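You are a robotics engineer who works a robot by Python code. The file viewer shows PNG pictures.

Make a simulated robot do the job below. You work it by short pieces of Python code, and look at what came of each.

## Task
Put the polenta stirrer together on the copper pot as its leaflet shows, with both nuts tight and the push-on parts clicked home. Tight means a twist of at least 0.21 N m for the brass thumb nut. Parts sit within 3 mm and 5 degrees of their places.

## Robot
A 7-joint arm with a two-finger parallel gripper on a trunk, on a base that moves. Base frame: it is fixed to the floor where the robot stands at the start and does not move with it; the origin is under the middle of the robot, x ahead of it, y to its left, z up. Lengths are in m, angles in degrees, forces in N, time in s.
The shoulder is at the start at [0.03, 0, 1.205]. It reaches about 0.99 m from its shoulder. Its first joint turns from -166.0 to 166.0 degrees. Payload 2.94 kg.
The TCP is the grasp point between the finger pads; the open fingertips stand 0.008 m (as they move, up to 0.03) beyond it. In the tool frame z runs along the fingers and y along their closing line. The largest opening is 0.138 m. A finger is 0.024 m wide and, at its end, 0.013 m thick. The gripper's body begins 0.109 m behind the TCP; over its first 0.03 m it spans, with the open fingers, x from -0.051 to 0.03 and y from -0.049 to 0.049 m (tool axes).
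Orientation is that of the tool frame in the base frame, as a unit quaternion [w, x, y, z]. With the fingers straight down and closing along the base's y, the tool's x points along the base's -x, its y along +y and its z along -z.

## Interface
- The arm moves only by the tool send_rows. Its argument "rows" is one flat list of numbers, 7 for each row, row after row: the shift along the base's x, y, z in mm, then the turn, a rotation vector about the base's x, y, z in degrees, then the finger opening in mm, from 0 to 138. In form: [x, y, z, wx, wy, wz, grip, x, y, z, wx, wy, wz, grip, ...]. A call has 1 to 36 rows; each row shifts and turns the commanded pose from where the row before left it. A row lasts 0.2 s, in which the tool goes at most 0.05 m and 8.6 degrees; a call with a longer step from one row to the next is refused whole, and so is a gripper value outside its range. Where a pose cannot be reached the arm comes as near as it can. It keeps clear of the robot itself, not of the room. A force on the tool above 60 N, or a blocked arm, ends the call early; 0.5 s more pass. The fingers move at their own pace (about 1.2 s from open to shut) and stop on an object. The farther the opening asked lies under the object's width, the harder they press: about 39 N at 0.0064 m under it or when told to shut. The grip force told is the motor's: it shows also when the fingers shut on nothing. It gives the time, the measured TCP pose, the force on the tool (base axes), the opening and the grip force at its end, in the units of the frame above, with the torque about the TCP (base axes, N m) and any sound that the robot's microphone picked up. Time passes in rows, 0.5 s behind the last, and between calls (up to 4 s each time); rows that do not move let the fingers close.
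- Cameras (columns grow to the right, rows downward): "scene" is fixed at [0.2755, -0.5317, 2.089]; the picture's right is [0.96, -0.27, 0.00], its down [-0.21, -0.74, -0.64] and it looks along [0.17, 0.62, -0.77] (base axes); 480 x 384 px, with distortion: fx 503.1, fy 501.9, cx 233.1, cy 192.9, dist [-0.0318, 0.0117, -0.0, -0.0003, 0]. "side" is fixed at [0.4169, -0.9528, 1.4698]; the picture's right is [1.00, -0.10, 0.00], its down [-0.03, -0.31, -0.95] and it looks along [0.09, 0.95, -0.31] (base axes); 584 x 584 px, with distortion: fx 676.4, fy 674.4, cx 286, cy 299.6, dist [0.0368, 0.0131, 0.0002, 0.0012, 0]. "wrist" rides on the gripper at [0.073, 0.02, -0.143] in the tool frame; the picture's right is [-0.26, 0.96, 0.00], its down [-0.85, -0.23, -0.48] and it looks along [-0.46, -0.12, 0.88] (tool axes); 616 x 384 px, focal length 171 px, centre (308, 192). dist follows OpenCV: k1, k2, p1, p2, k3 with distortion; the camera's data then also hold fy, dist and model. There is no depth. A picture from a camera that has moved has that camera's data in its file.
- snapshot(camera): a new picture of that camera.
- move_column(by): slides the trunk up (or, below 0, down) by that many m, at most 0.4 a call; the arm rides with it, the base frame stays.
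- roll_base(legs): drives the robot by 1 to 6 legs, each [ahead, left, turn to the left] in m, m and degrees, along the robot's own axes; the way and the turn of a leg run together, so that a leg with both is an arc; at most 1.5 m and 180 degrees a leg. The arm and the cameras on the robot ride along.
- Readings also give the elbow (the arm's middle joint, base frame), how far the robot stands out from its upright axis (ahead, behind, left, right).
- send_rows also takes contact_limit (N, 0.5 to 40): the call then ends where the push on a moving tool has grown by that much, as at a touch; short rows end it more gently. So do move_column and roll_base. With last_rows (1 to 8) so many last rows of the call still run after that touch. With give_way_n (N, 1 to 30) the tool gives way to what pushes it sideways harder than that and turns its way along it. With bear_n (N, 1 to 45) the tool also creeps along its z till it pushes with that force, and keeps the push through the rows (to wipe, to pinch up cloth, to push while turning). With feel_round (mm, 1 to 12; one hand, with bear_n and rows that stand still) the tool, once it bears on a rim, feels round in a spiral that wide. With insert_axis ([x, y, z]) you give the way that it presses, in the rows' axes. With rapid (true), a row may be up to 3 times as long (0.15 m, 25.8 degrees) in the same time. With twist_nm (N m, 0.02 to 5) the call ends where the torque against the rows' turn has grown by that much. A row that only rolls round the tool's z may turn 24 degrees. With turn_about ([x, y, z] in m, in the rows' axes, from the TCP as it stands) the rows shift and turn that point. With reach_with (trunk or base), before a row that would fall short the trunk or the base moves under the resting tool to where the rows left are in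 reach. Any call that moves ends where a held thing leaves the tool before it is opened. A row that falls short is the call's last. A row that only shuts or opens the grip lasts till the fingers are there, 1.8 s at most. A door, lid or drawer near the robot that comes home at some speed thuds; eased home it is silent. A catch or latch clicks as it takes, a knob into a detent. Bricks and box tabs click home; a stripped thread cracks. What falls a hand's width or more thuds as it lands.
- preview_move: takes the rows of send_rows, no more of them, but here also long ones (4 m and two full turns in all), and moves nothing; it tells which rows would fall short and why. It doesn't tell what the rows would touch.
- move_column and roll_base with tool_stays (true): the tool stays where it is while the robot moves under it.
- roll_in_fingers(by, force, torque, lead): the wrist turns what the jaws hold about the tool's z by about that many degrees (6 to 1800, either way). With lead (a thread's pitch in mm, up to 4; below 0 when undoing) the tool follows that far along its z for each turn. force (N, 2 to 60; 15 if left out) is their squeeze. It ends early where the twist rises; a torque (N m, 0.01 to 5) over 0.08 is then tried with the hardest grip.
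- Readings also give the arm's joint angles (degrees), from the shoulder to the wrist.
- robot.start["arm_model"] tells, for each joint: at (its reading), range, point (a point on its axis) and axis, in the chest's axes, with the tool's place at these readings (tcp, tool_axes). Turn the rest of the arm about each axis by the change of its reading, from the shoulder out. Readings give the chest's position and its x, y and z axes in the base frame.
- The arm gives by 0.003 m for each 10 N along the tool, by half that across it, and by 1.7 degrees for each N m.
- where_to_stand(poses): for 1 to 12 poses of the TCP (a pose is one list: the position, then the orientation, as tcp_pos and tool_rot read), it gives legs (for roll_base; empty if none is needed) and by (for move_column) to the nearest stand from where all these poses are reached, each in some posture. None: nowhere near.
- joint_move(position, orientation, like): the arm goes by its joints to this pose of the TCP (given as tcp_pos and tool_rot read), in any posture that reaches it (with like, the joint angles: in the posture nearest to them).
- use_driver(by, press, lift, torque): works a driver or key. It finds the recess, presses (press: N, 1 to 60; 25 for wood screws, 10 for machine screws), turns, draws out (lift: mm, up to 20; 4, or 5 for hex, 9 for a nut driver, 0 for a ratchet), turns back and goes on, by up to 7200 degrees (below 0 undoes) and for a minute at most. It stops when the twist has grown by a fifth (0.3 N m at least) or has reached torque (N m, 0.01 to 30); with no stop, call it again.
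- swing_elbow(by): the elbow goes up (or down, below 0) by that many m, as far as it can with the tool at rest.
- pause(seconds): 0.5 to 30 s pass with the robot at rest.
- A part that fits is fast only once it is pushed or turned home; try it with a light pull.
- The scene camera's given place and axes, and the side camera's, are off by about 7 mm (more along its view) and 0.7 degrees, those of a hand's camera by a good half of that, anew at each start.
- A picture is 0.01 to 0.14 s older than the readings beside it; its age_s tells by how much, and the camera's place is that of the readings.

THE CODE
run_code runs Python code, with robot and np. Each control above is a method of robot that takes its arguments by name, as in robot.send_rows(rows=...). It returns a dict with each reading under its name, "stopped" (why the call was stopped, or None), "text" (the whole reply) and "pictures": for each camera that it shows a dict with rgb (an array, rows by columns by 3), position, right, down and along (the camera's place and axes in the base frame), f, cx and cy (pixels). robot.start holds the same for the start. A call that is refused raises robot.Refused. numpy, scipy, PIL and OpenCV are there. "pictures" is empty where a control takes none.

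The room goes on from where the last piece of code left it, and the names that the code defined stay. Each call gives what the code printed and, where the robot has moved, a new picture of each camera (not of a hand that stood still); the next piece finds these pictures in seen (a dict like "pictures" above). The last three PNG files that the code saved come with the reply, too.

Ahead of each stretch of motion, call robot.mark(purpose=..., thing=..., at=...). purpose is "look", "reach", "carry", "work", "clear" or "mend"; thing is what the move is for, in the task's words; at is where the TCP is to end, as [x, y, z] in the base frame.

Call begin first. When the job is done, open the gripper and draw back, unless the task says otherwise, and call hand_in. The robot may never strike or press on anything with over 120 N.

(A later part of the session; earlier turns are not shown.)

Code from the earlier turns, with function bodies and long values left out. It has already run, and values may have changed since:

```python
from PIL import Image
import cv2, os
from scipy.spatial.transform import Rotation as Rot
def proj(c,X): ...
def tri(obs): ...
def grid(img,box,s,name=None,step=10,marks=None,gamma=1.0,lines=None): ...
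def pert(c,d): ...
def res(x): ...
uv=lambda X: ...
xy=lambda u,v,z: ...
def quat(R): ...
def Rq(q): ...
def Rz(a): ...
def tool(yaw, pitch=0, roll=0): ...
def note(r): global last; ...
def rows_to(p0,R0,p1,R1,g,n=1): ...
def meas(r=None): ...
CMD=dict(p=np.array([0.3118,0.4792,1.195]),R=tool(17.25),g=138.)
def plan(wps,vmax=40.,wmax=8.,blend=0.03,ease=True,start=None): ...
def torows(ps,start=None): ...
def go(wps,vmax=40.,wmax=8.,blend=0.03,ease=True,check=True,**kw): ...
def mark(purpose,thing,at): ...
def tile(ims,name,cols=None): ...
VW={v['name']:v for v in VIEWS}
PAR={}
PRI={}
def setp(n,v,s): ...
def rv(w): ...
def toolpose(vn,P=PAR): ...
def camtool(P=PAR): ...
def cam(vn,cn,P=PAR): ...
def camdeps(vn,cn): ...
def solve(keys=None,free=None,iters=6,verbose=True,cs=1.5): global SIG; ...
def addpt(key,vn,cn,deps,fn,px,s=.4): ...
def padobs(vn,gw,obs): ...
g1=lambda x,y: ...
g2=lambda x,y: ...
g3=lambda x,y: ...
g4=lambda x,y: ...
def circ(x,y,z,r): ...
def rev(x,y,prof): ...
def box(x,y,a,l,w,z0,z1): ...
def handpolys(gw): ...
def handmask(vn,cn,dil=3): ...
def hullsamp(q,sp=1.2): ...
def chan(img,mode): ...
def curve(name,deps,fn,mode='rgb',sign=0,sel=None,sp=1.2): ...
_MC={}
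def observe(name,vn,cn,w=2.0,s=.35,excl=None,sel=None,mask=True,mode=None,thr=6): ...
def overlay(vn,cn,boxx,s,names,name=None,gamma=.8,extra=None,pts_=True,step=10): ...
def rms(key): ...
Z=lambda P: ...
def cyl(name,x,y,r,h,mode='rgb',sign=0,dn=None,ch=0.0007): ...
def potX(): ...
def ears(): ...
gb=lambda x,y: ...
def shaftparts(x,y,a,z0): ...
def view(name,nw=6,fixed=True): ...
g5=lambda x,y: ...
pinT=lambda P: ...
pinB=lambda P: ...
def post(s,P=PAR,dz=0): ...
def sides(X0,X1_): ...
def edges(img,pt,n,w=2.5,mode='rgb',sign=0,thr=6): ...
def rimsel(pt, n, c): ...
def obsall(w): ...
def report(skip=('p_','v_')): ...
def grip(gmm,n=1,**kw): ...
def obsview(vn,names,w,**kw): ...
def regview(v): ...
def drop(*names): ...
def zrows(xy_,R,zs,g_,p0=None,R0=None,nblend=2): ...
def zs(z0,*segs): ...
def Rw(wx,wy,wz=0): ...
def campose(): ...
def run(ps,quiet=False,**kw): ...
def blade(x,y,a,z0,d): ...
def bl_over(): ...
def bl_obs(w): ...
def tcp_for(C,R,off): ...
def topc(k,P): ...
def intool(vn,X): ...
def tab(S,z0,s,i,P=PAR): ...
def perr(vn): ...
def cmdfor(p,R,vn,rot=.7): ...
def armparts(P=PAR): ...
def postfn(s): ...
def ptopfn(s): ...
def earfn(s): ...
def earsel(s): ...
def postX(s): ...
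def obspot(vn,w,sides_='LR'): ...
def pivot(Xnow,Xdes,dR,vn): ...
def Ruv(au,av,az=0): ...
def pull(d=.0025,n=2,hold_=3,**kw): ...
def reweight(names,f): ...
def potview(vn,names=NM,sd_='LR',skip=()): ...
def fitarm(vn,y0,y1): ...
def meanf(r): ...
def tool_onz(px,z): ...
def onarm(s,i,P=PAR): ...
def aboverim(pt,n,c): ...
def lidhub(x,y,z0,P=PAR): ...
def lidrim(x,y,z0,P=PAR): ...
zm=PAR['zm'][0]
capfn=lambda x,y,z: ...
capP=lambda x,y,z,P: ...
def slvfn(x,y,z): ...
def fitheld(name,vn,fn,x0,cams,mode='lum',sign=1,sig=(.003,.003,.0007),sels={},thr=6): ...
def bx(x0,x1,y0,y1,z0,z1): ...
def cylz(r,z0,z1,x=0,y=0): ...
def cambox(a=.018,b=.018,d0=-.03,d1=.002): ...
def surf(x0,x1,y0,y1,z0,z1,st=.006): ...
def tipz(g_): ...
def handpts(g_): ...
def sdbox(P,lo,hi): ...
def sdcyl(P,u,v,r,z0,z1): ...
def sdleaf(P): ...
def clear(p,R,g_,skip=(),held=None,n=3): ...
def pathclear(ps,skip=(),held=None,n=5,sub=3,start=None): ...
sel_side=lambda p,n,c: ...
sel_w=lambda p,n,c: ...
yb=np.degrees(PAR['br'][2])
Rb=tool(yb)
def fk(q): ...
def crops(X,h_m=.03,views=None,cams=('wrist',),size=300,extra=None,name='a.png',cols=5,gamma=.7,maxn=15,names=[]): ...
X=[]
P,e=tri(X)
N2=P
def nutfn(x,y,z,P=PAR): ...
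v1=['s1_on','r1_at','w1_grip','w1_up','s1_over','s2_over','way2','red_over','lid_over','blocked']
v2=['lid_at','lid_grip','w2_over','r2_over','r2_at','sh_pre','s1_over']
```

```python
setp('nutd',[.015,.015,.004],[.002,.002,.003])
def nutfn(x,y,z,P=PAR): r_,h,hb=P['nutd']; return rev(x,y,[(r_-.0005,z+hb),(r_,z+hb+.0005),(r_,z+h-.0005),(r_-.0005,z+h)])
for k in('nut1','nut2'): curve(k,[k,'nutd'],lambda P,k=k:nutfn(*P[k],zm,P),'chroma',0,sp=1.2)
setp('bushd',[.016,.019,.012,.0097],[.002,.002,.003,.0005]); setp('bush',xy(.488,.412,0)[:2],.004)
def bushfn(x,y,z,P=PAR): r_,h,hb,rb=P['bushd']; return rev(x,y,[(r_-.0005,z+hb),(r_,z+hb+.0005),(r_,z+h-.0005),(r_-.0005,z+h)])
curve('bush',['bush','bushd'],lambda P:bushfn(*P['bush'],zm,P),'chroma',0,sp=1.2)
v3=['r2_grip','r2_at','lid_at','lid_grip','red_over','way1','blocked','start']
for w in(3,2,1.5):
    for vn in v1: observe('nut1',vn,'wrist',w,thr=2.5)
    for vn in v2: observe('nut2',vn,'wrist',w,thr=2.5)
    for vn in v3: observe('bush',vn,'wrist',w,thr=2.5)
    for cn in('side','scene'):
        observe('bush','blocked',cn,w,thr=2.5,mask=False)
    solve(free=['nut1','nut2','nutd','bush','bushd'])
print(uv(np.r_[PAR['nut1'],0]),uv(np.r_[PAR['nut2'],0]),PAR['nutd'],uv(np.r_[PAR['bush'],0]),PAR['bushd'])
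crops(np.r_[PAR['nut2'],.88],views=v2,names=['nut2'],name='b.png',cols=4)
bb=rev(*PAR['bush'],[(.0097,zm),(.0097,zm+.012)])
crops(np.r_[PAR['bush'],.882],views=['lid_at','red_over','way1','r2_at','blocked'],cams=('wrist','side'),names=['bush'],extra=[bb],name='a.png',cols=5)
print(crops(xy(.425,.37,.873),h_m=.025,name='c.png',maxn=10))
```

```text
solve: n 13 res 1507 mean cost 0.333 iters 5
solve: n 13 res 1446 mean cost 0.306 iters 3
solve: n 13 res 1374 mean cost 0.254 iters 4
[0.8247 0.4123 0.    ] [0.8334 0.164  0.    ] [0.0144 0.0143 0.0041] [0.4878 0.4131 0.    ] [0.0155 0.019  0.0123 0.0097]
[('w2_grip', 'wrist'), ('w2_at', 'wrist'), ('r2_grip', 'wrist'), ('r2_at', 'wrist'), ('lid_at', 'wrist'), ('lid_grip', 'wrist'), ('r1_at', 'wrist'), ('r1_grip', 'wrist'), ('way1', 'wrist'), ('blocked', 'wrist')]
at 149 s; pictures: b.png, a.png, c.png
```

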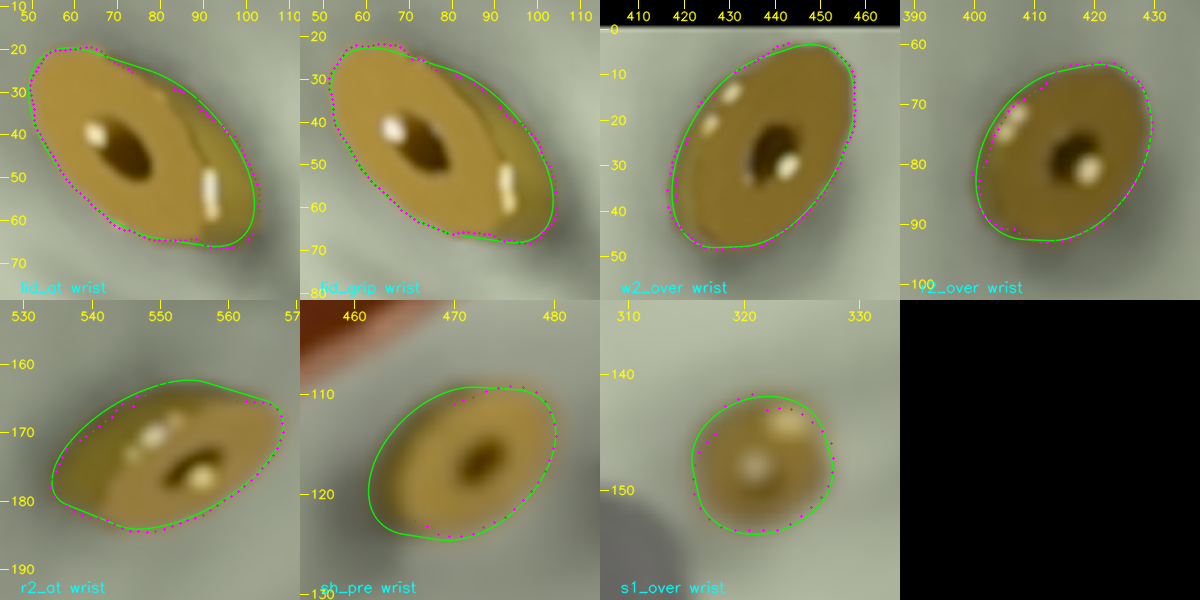

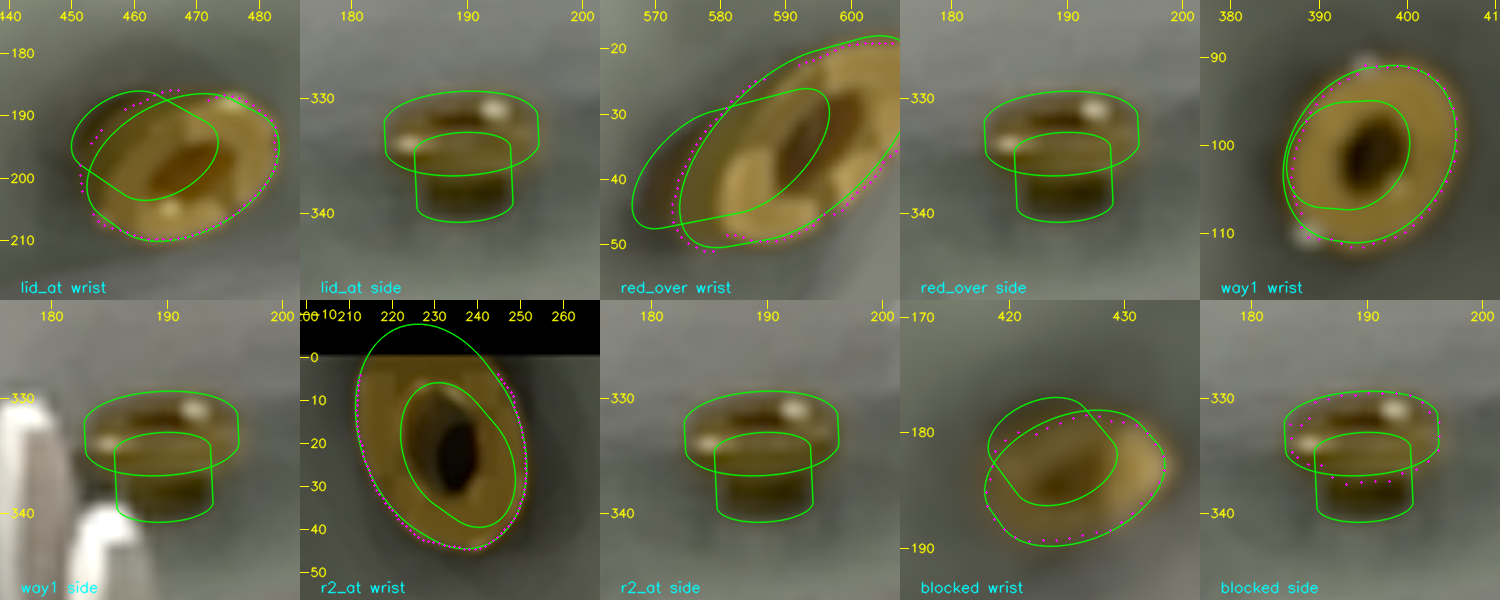

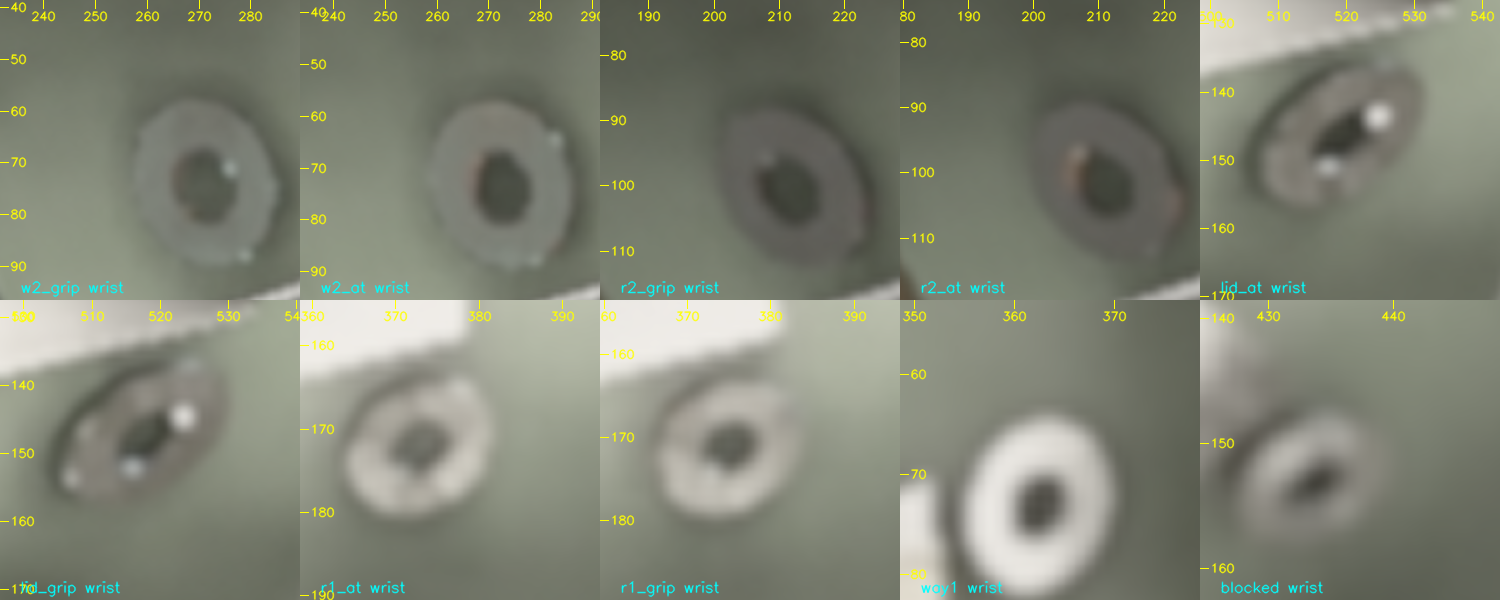

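```python
P,e=tri([(cam(vn,'wrist'),np.array(px)) for vn,px in (('w2_grip',(270.8,74.5)),('w2_at',(272.5,74.5)),('r2_at',(211,101.7)),('lid_at',(519,146.8)),('r1_at',(372.8,172.3)),('way1',(362.4,73.5)))]); print(uv(P),np.round(e,1))
setp('wad',[.0125,.003,.0052],[.002,.001,.001]); setp('wa2',P[:2],.003); setp('wa1',PAR['p_washer1'][:2],.003)
for k in('wa1','wa2'):
    curve(k,[k,'wad'],lambda P,k=k:circ(*P[k],zm+P['wad'][1],P['wad'][0]),'lum',-1,sp=1.2)
    curve(k+'h',[k,'wad'],lambda P,k=k:circ(*P[k],zm+P['wad'][1],P['wad'][2]),'lum',1,sp=1.)
va=crops(np.r_[PAR['wa1'],.874],h_m=.022,name='c.png',maxn=10,names=['wa1','wa1h']); print(va)
```

```text
[0.4316 0.364  0.8761] [[ 0.3 -0.2]
 [ 0.2 -0.8]
 [-0.  -0.3]
 [ 0.7 -0.2]
 [ 0.1 -0.1]
 [-0.3 -0.1]]
[('w1_grip', 'wrist'), ('r1_at', 'wrist'), ('r1_grip', 'wrist'), ('w1_pre', 'wrist'), ('w1_up', 'wrist'), ('w2_over', 'wrist'), ('red_over', 'wrist'), ('red_at', 'wrist'), ('red_grip', 'wrist'), ('r2_over', 'wrist')]
at 149 s; pictures: c.png
```

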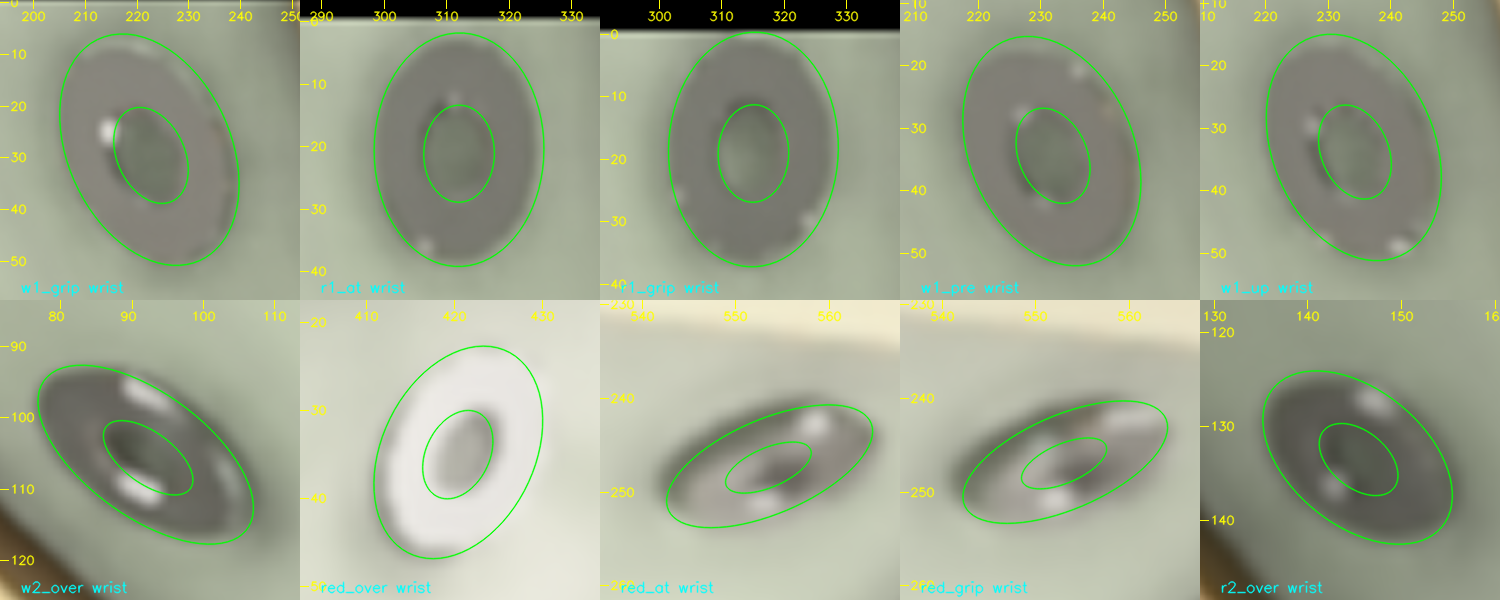

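```python
def wafn(x,y,z,P=PAR): r_,h,_=P['wad']; return rev(x,y,[(r_-.0004,z),(r_,z+.0004),(r_,z+h-.0004),(r_-.0004,z+h)])
for k in('wa1','wa2'): curve(k,[k,'wad'],lambda P,k=k:wafn(*P[k],zm,P),'lum',1,sp=1.2)
addl=[('w2_grip',(270.8,74.5)),('w2_at',(272.5,74.5)),('r2_at',(211,101.7)),('lid_at',(519,146.8)),('r1_at',(372.8,172.3)),('way1',(362.4,73.5))]
for vn,px in addl: addpt(('pt','wa2',vn),vn,'wrist',['wa2','wad'],lambda P:np.r_[P['wa2'],zm+P['wad'][1]],px,.5)
for w in(2.5,1.3):
    for vn in ('w1_grip','r1_at','r1_grip','w1_pre','w1_up','w2_over','r2_over','red_at'): observe('wa1',vn,'wrist',w,thr=4)
    solve(free=['wa1','wa2','wad'])
print(uv(np.r_[PAR['wa1'],0]),uv(np.r_[PAR['wa2'],0]),PAR['wad'])
crops(np.r_[PAR['wa1'],.874],h_m=.022,name='c.png',maxn=10,names=['wa1'])
print(crops(xy(.507,-.061,.9),h_m=.045,name='a.png',maxn=10,cams=('wrist',)))
print(crops(xy(.865,.26,.89),h_m=.085,name='b.png',maxn=12,cams=('wrist',),size=370,cols=4))
```

```text
solve: n 7 res 587 mean cost 0.256 iters 5
solve: n 7 res 570 mean cost 0.182 iters 2
[0.4754 0.1951 0.    ] [0.4317 0.3639 0.    ] [0.0119 0.0049 0.0052]
[('w1_in', 'wrist'), ('w1_over', 'wrist'), ('s1_on', 'wrist'), ('r1_top', 'wrist'), ('lid_on', 'wrist'), ('r1_over', 'wrist'), ('sh_in', 'wrist'), ('s1_over', 'wrist'), ('red_over', 'wrist'), ('sh_over', 'wrist')]
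[('s1_grip', 'wrist'), ('s1_pre', 'wrist'), ('lid_at', 'wrist'), ('lid_grip', 'wrist'), ('r1_at', 'wrist'), ('r1_grip', 'wrist'), ('sh_grip', 'wrist'), ('s2_on', 'wrist'), ('s2_bind', 'wrist'), ('s1_on', 'wrist'), ('sh_pre', 'wrist'), ('s2_over', 'wrist')]
at 149 s; pictures: c.png, a.png, b.png
```

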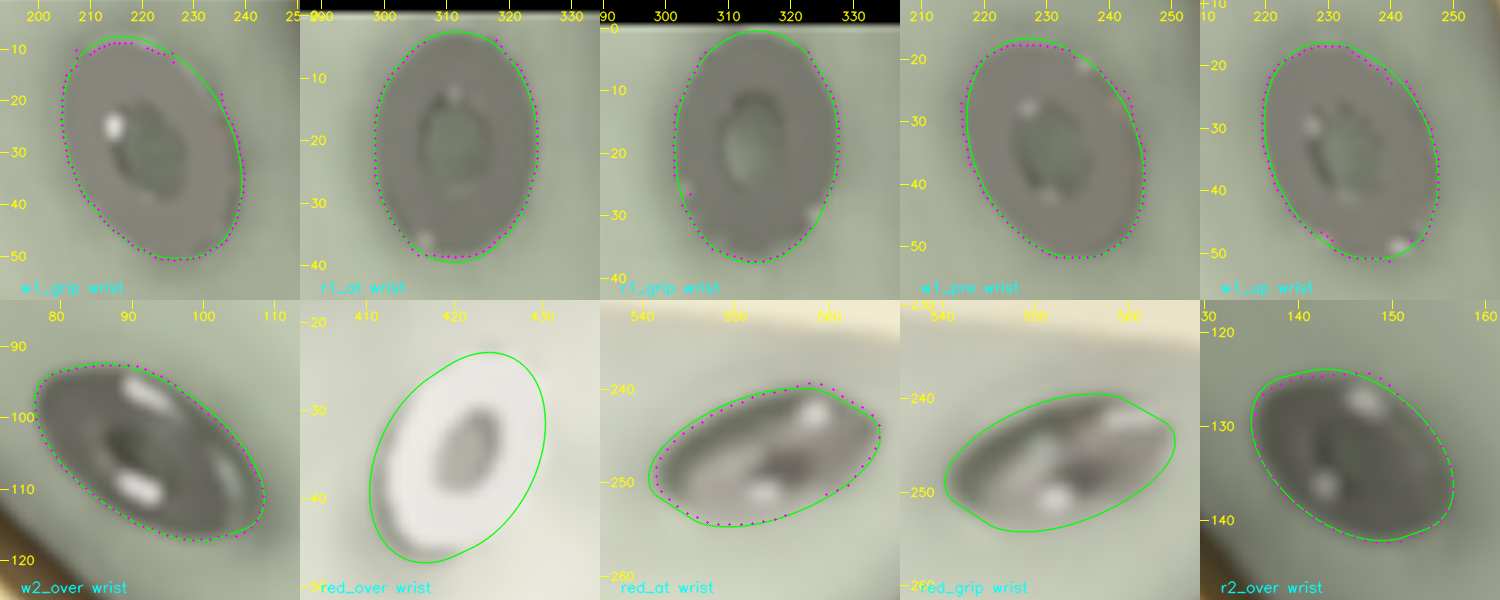

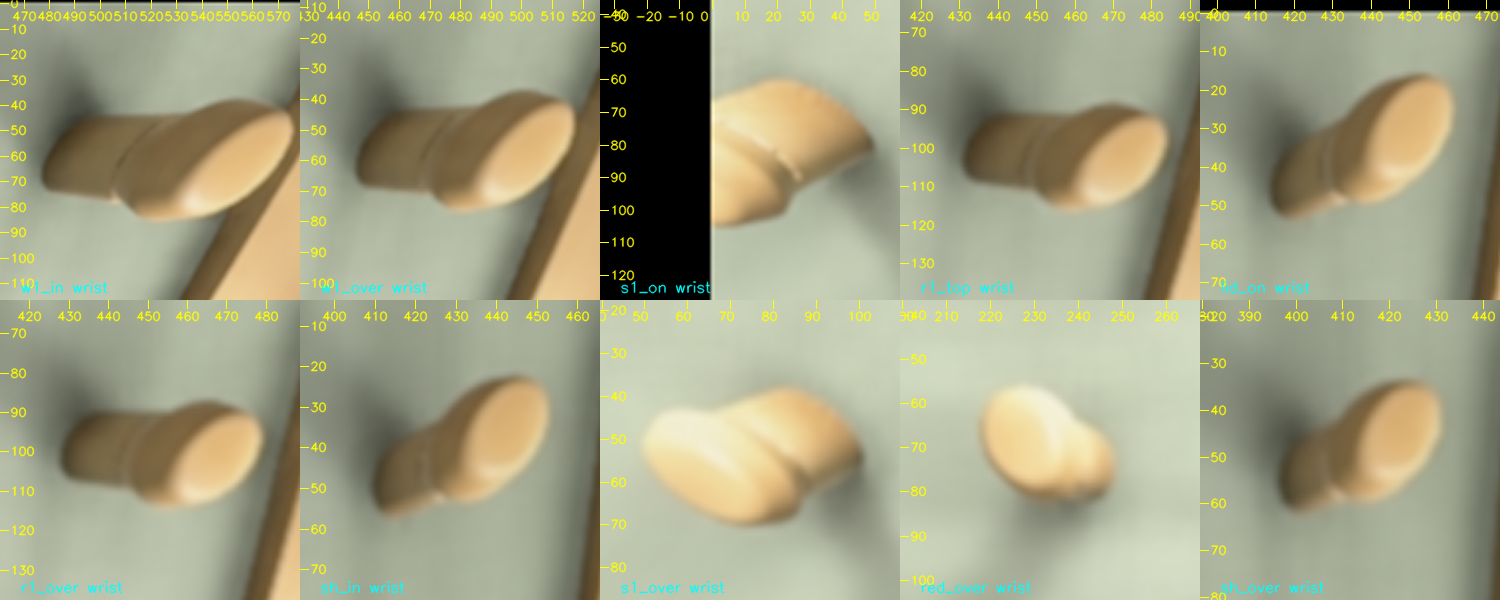

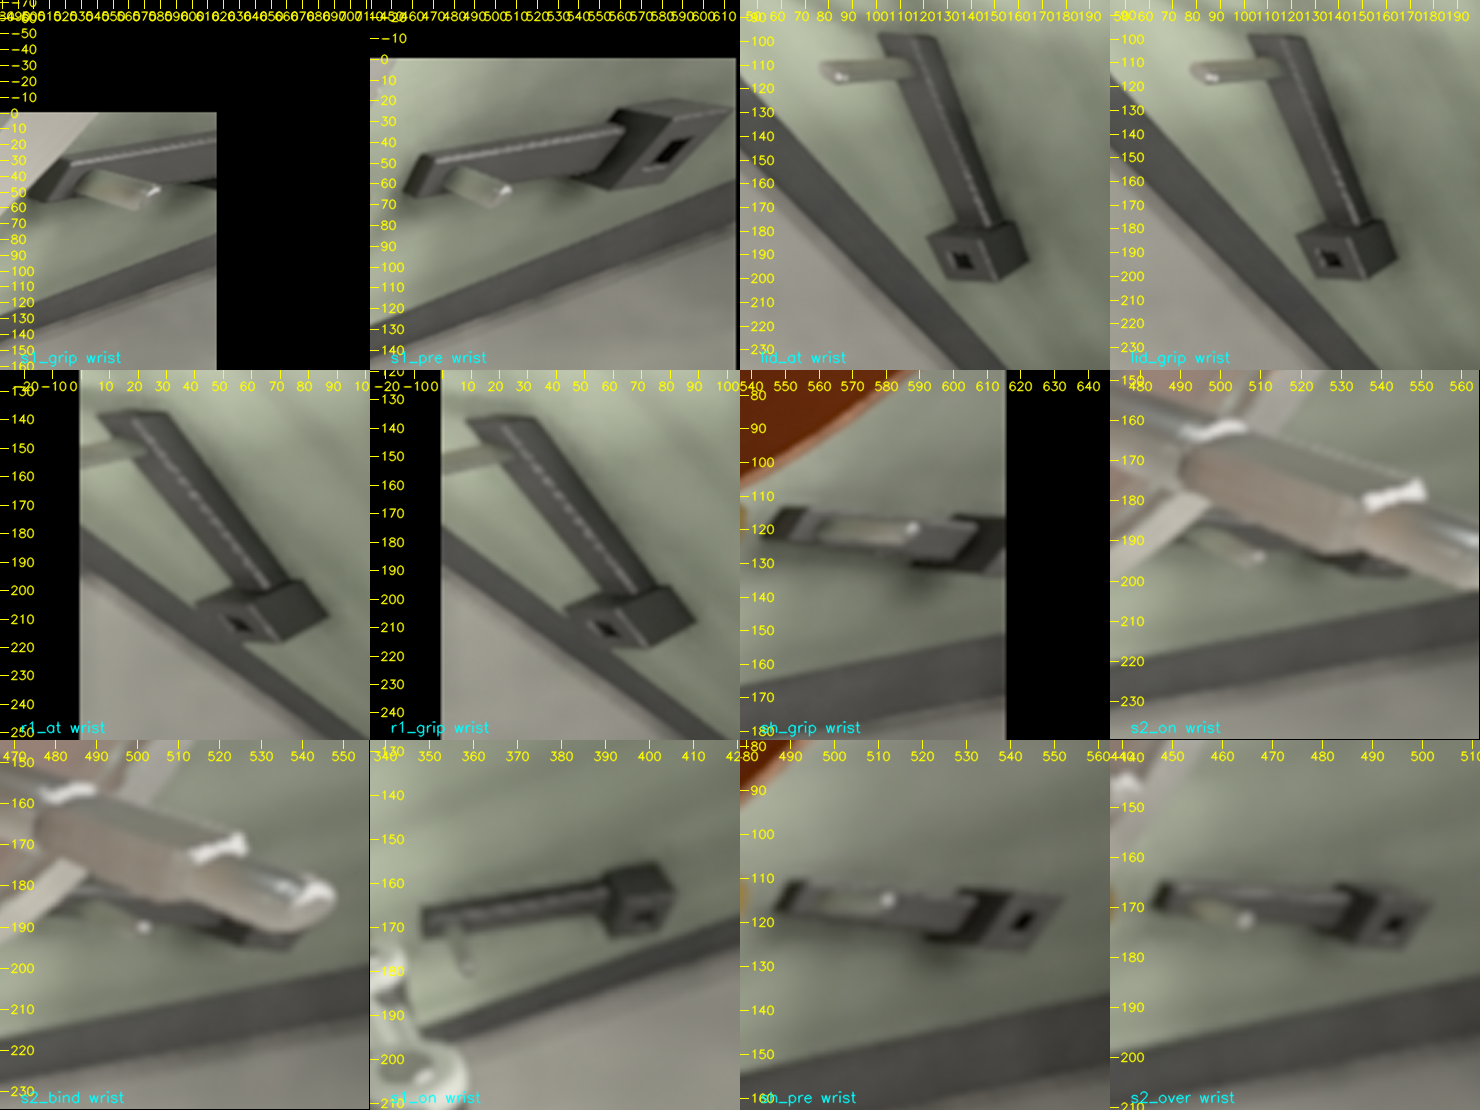

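```python
Image.fromarray(grid(VW['lid_at']['wrist']['mean'],(70,88,175,210),9,None,10,gamma=.6)).save('a.png')
a=grid(VW['s1_on']['wrist']['mean'],(340,148,412,190),14,None,10,gamma=.6); b=grid(VW['s2_over']['wrist']['mean'],(438,150,510,192),14,None,10,gamma=.6)
tile([a,b],'b.png',1)
Image.fromarray(grid(VW['s1_pre']['wrist']['mean'],(450,10,616,80),9,None,10,gamma=.6)).save('c.png')
```

```text
at 149 s; pictures: a.png, b.png, c.png
```

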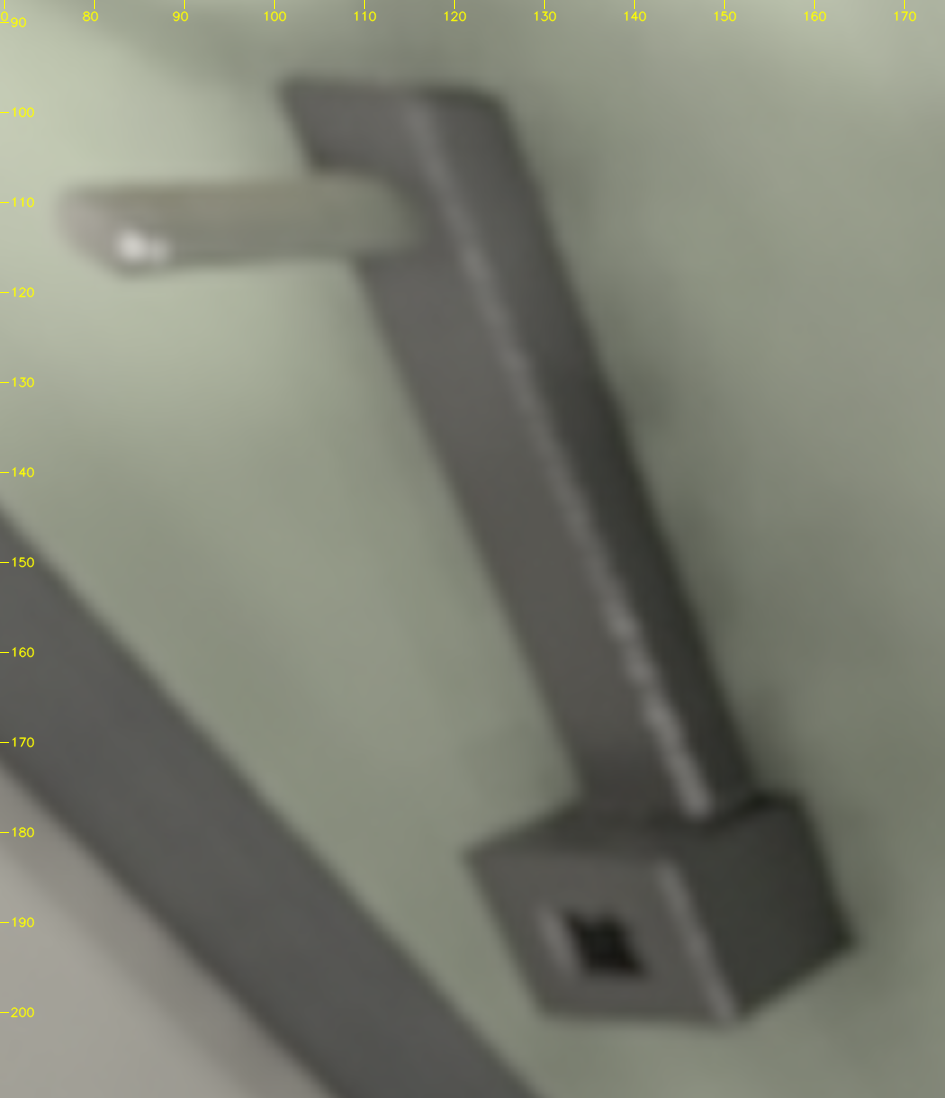

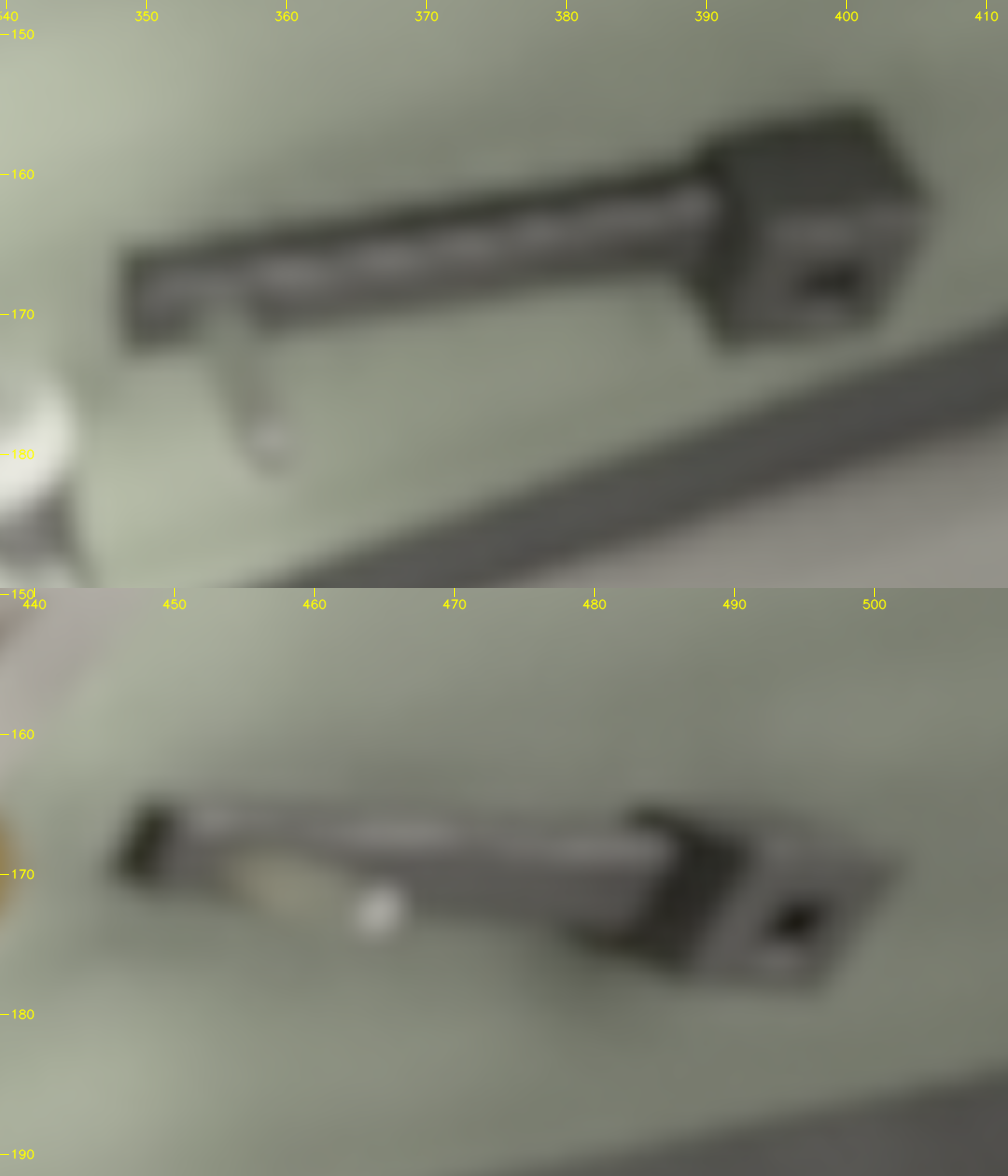

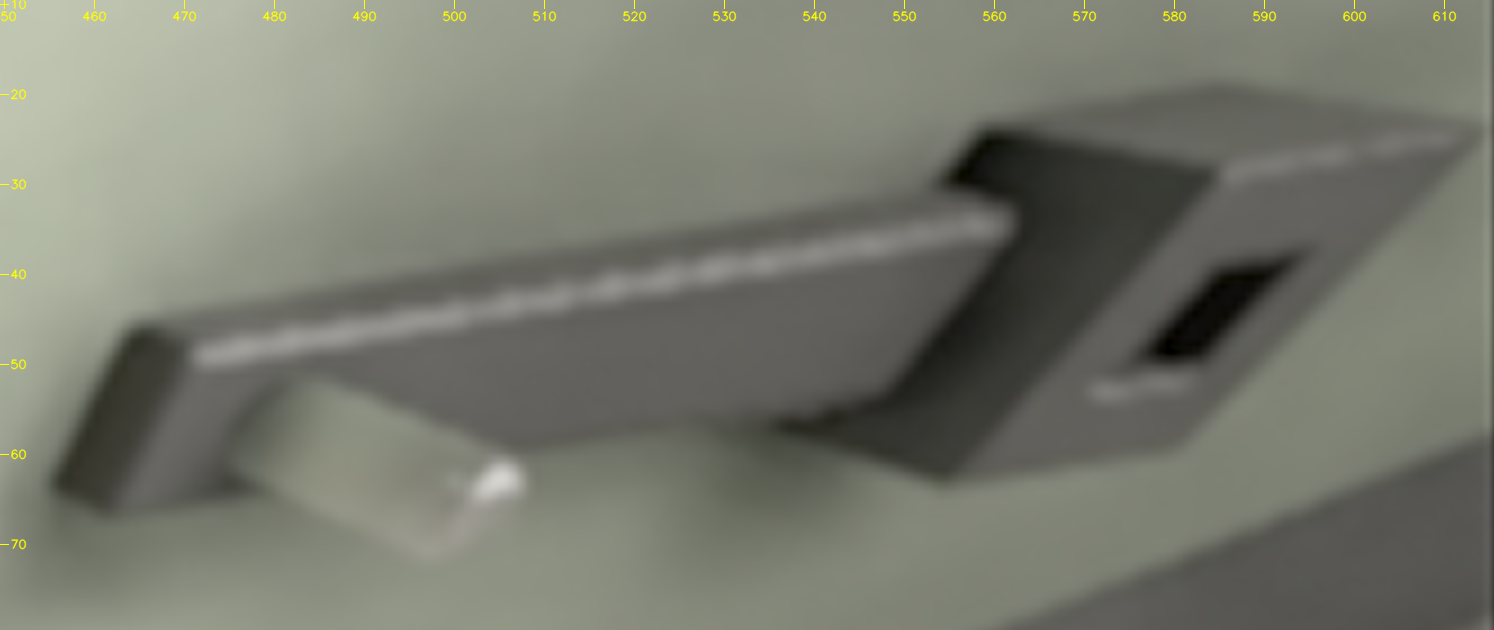

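```python
setp('cr',[*xy(.87,.295,0)[:2],zm,np.radians(-83),0,0],[.005,.005,.0007,.2,.1,.02])
setp('crd',[.014,.024,.10,.009,.002,.010,.09,.004,.04],[.003,.003,.02,.003,.004,.004,.02,.0005,.01]) # a,H,L,w,z1,z2,Lp,rp,z3
def crT(c): return Rot.from_euler('ZYX',c[3:6]).as_matrix(),np.array(c[:3])
def crloc(key,P=PAR):
    a,H,L,w,z1,z2,Lp,rp,z3=P['crd']; k=key[0]
    if k=='ht': return np.array([key[1]*a,key[2]*a,H])
    if k=='hb': return np.array([key[1]*a,key[2]*a,0])
    if k=='et': return np.array([L,key[1]*w,z2])
    if k=='eb': return np.array([L,key[1]*w,z1])
    if k=='at': return np.array([a,key[1]*w,z2])
    if k=='pin': return np.array([Lp,0,z3])
obs={'s1_pre':[(('ht',1,-1),(585.5,28.5)),(('ht',-1,-1),(615,23)),(('ht',-1,1),(580.5,60)),(('ht',1,1),(555,63.8)),(('hb',1,-1),(559,23)),(('hb',-1,-1),(585,18.8)),(('hb',1,1),(534,56.8)),
 (('et',-1),(471,48.5)),(('et',1),(462,67.2)),(('eb',-1),(464.5,44.8)),(('eb',1),(455,64)),(('at',-1),(562.5,33.5)),(('pin',),(502.5,66))],
 'lid_at':[(('ht',1,1),(120.5,182.3)),(('ht',1,-1),(143.5,183)),(('ht',-1,-1),(151,202)),(('ht',-1,1),(129,200.5)),(('hb',1,-1),(158.5,175.5)),(('hb',-1,-1),(164.8,192.7)),(('et',1),(100,96)),(('et',-1),(115,97.5)),(('eb',-1),(125,98)),(('at',-1),(147.5,178)),(('pin',),(80.5,113))],
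 's1_on':[(('ht',1,1),(390.7,173)),(('ht',-1,1),(402,171.3)),(('ht',-1,-1),(406.5,162)),(('hb',-1,-1),(401.7,154.8)),(('pin',),(358.7,179.5))]}
def crW(X,c): R_,t_=crT(c); return np.atleast_2d(X)@R_.T+t_
for vn,L in obs.items():
    for key,px in L: addpt(('pt','cr',vn,key),vn,'wrist',['cr','crd'],lambda P,key=key:crW(crloc(key,P),P['cr']),px,.6)
solve(free=['cr','crd','v_s1_pre','v_s1_on'])
print(uv(PAR['cr'][:3]),np.degrees(PAR['cr'][3:]),PAR['crd'],np.round(SIG['crd']*1e3,1),PAR['v_s1_pre'])
def crparts(c,P=PAR):
    a,H,L,w,z1,z2,Lp,rp,z3=P['crd']
    return [crW(bx(-a,a,-a,a,0,H),c),crW(bx(a,L,-w,w,z1,z2),c),crW(cylz(rp,z2,z3,Lp),c),crW(bx(-.0055,.0055,-.0055,.0055,H-1e-5,H),c)]
crops(xy(.865,.26,.89),h_m=.075,name='b.png',views=['s1_pre','lid_at','r1_at','s1_on','sh_pre','s2_over'],size=480,cols=3,extra=crparts(PAR['cr']))
# knob
setp('kn',xy(.507,-.061,0)[:2],.003); setp('knd',[.012,.015,.012,.04,.055],[.002,.002,.002,.004,.003])
def knfn(x,y,z,P=PAR): r0,r1,r2,h1,h2=P['knd']; return rev(x,y,[(r0,z),(r1,z+h1-.003),(r1,z+h1+.003),(r2,z+h2)])
crops(np.r_[PAR['kn'],.9],h_m=.045,name='a.png',views=['w1_over','r1_over','s1_over','blocked'],cams=('wrist','side'),cols=4,extra=[knfn(*PAR['kn'],zm)])
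```

```text
solve: n 27 res 86 mean cost 0.114 iters 6
[0.8695 0.295  0.873 ] [-92.2995  -0.5311   0.1434] [ 0.0124  0.0228  0.0969  0.0072 -0.      0.0097  0.0851  0.004   0.0376] [0.1 0.4 0.4 0.2 0.8 0.6 0.6 0.5 0.7] [ 0.0001 -0.0007 -0.0011  0.001  -0.0002  0.0002]
at 149 s; pictures: b.png, a.png
```

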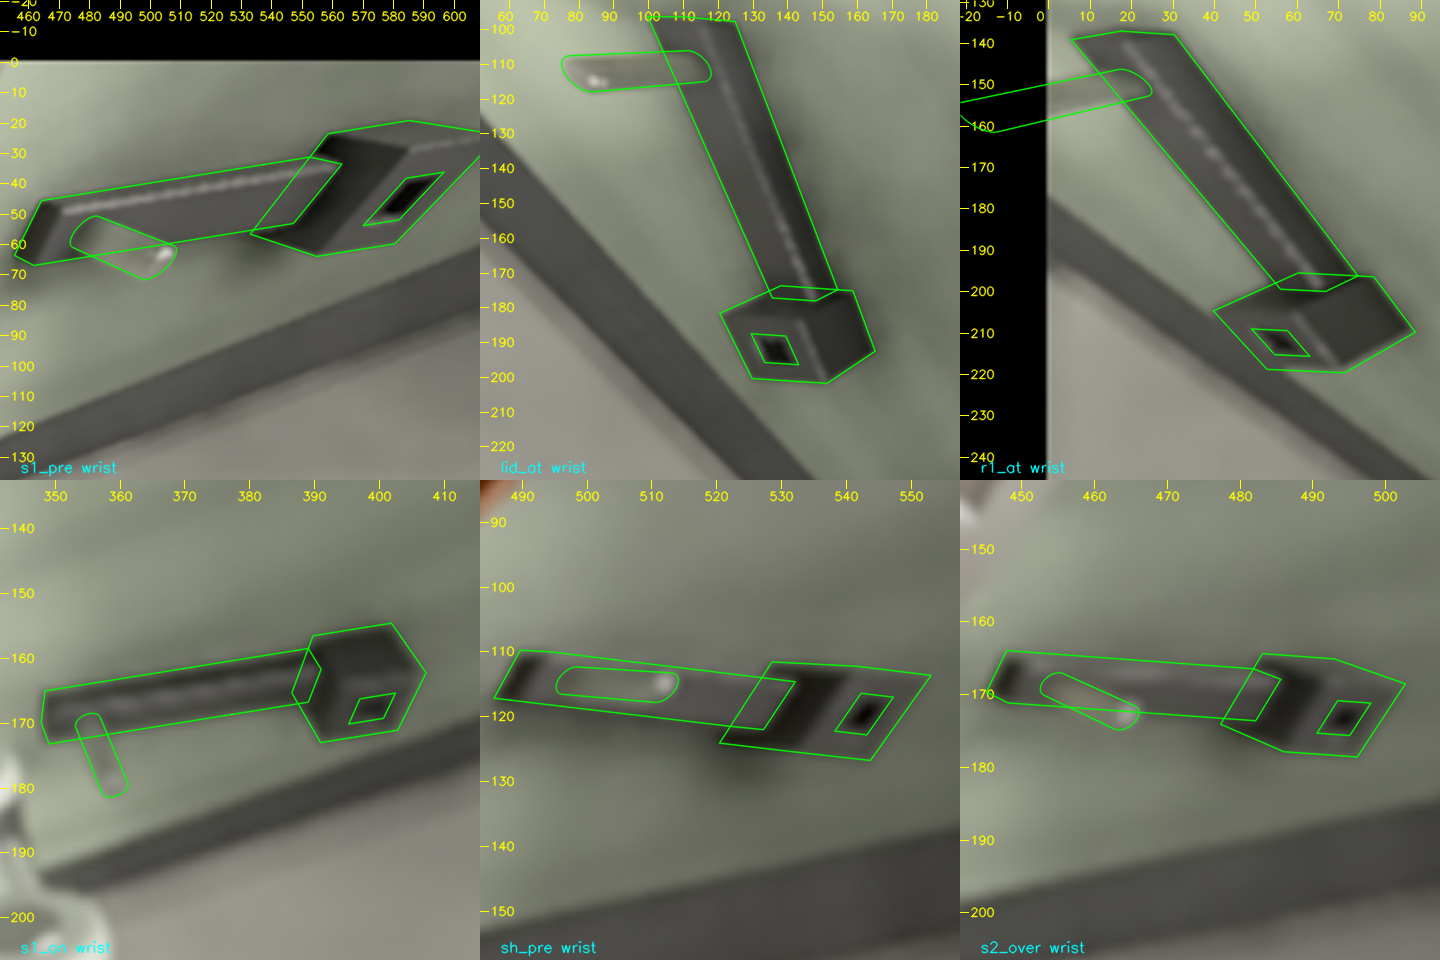

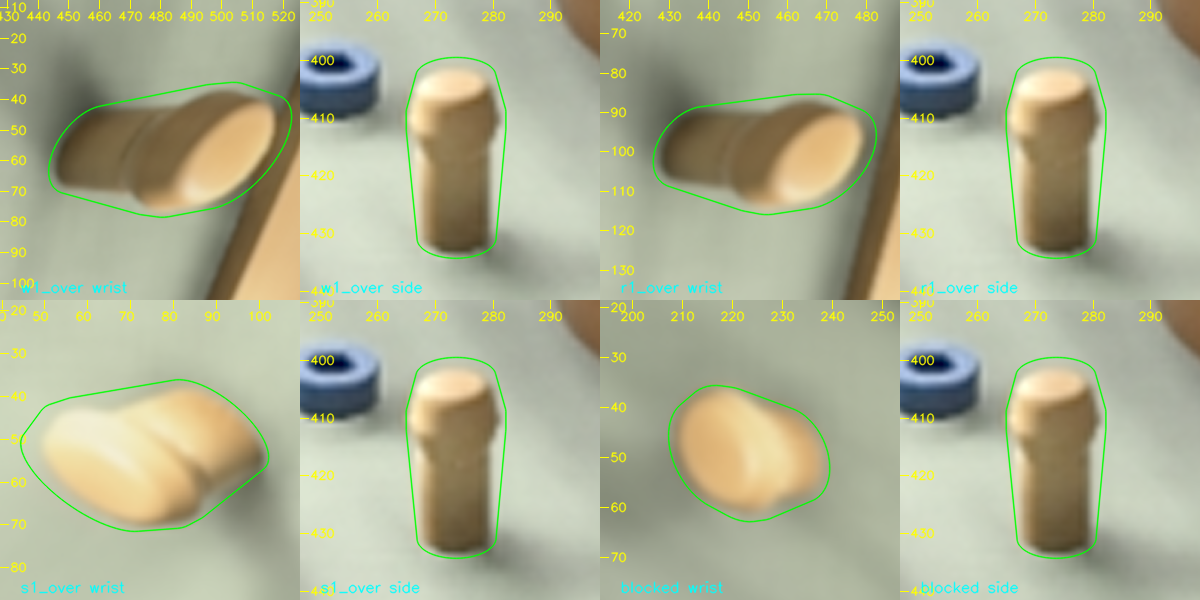

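```python
def resync(g_=None):
    p,R=campose(); CMD.update(p=p,R=R)
    if g_ is not None: CMD['g']=g_
mark('reach','wooden bridge',np.r_[PAR['br'][:2],.904])
r=note(robot.roll_base(legs=[[-.09,0,0]])); print(r['text'])
resync(53.5); print(uv(CMD['p']))
w=[(np.r_[PAR['br'][:2],.97],Rb,58),(np.r_[PAR['br'][:2],.925],Rb,58)]
ps=plan(w,vmax=35,blend=.03); print(len(ps),pathclear(ps,n=3)); print(robot.preview_move(rows=torows(ps))['text'])
```

```text
clock: 151.2
tcp_pos: [0.3731, 0.2328, 1.1029]
tool_rot: [0.103, -0.544, 0.833, 0.005]
force: [0.2, 0.5, 0.7]
ft_torque: [-0.03, -0.07, 0.01]
grip_width: 0.0533
gripper_force: 0.0
joint angles: [-15.9, -8.1, -2.2, 138.1, 1.2, 38.3, -36.2]
elbow: [0.0797, 0.0496, 1.5689]
trunk travel left (down, up): [-0.427, 0.027]
robot x, y, heading: [0.0676, 0.0502, 17.3]
stands out: [0.39, 0.283, 0.283, 0.283]
chest position: [0.065, 0.0517, 1.2066]
chest axes: [[0.9553, 0.2956, 0.0005], [-0.2956, 0.9553, 0.0], [-0.0004, -0.0001, 1.0]]
stops so far: 1
[0.4249 0.1114 1.1029]
9 [(24.2, 8, 'tips', 'mat'), (46.2, 8, 'knuck', 'mat'), (97.2, 8, 'knuck', 'pot')]
every row is in reach
at 151 s; pictures: scene, wrist, side
```

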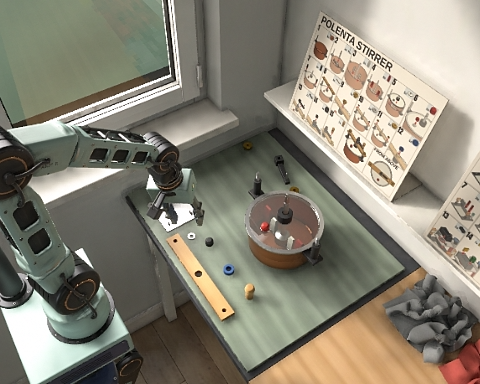

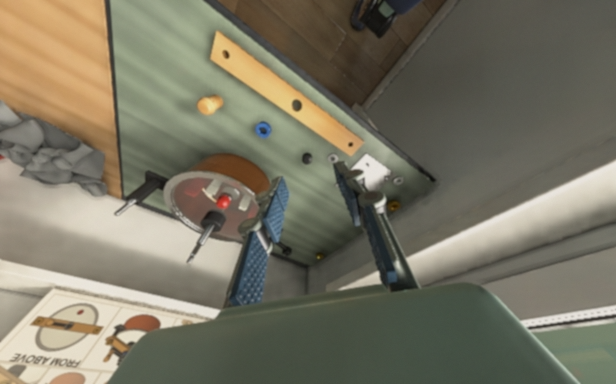

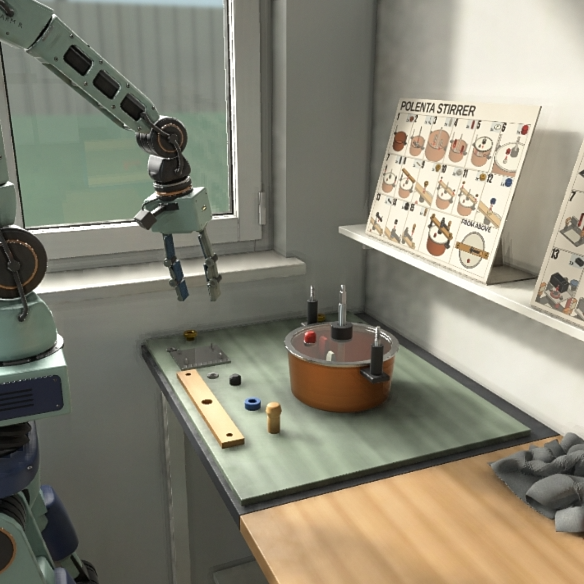

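```python
r=go(w,vmax=35,blend=.03)
v=view('br_pre',6)
for w_ in(2.5,1.3):
    obsview('br_pre',['bridge','brhL','brhC','brhR','blue','blk'],w_); solve(iters=3,free=['v_br_pre'],verbose=False)
pt,Rt=toolpose('br_pre'); print(PAR['v_br_pre'],uv(pt),uv(np.r_[PAR['br'][:2],0]))
print('bridge centre in tool',intool('br_pre',np.r_[PAR['br'][:2],zm+.0124]),'yaw',np.degrees(np.arctan2(-Rt[1,0],-Rt[0,0])),yb)
Image.fromarray(overlay('br_pre','wrist',(0,0,616,384),2,['bridge','brhL','brhC','brhR','blue','blk'],step=50)).save('a.png')
```

```text
stopped: None | clock: 153.4 | force: [0.2, 0.1, 0.7] | ft_torque: [-0.01, -0.01, -0.03] | grip_width: 0.0571 | gripper_force: 0.1 | joint angles: [-9.4, 24.8, -2.6, 137.3, 3.5, 18.1, -86.2]
   >> joints allow a turn about the tool's z of: [320.0, -150.0] / stops so far: 1
   tcp [0.3858 0.1926 0.9253] uvz [0.4257 0.0684 0.9253] meas-cmd mm [ 0.9 -0.6  0.3] deg [-0.13  0.11 -0.07]
view br_pre cam-derived tcp [0.3858 0.1926 0.9253] minus cmd mm [ 0.9 -0.6  0.3] deg [-0.13  0.11 -0.07]
[-0.0002  0.0005 -0.     -0.0001 -0.     -0.001 ] [0.4255 0.0684 0.9243] [0.425  0.0693 0.    ]
bridge centre in tool [-0.0009  0.0004  0.0401] yaw 107.11232433050498 107.18604057632133
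at 153 s; pictures: scene, wrist, side, a.png
```

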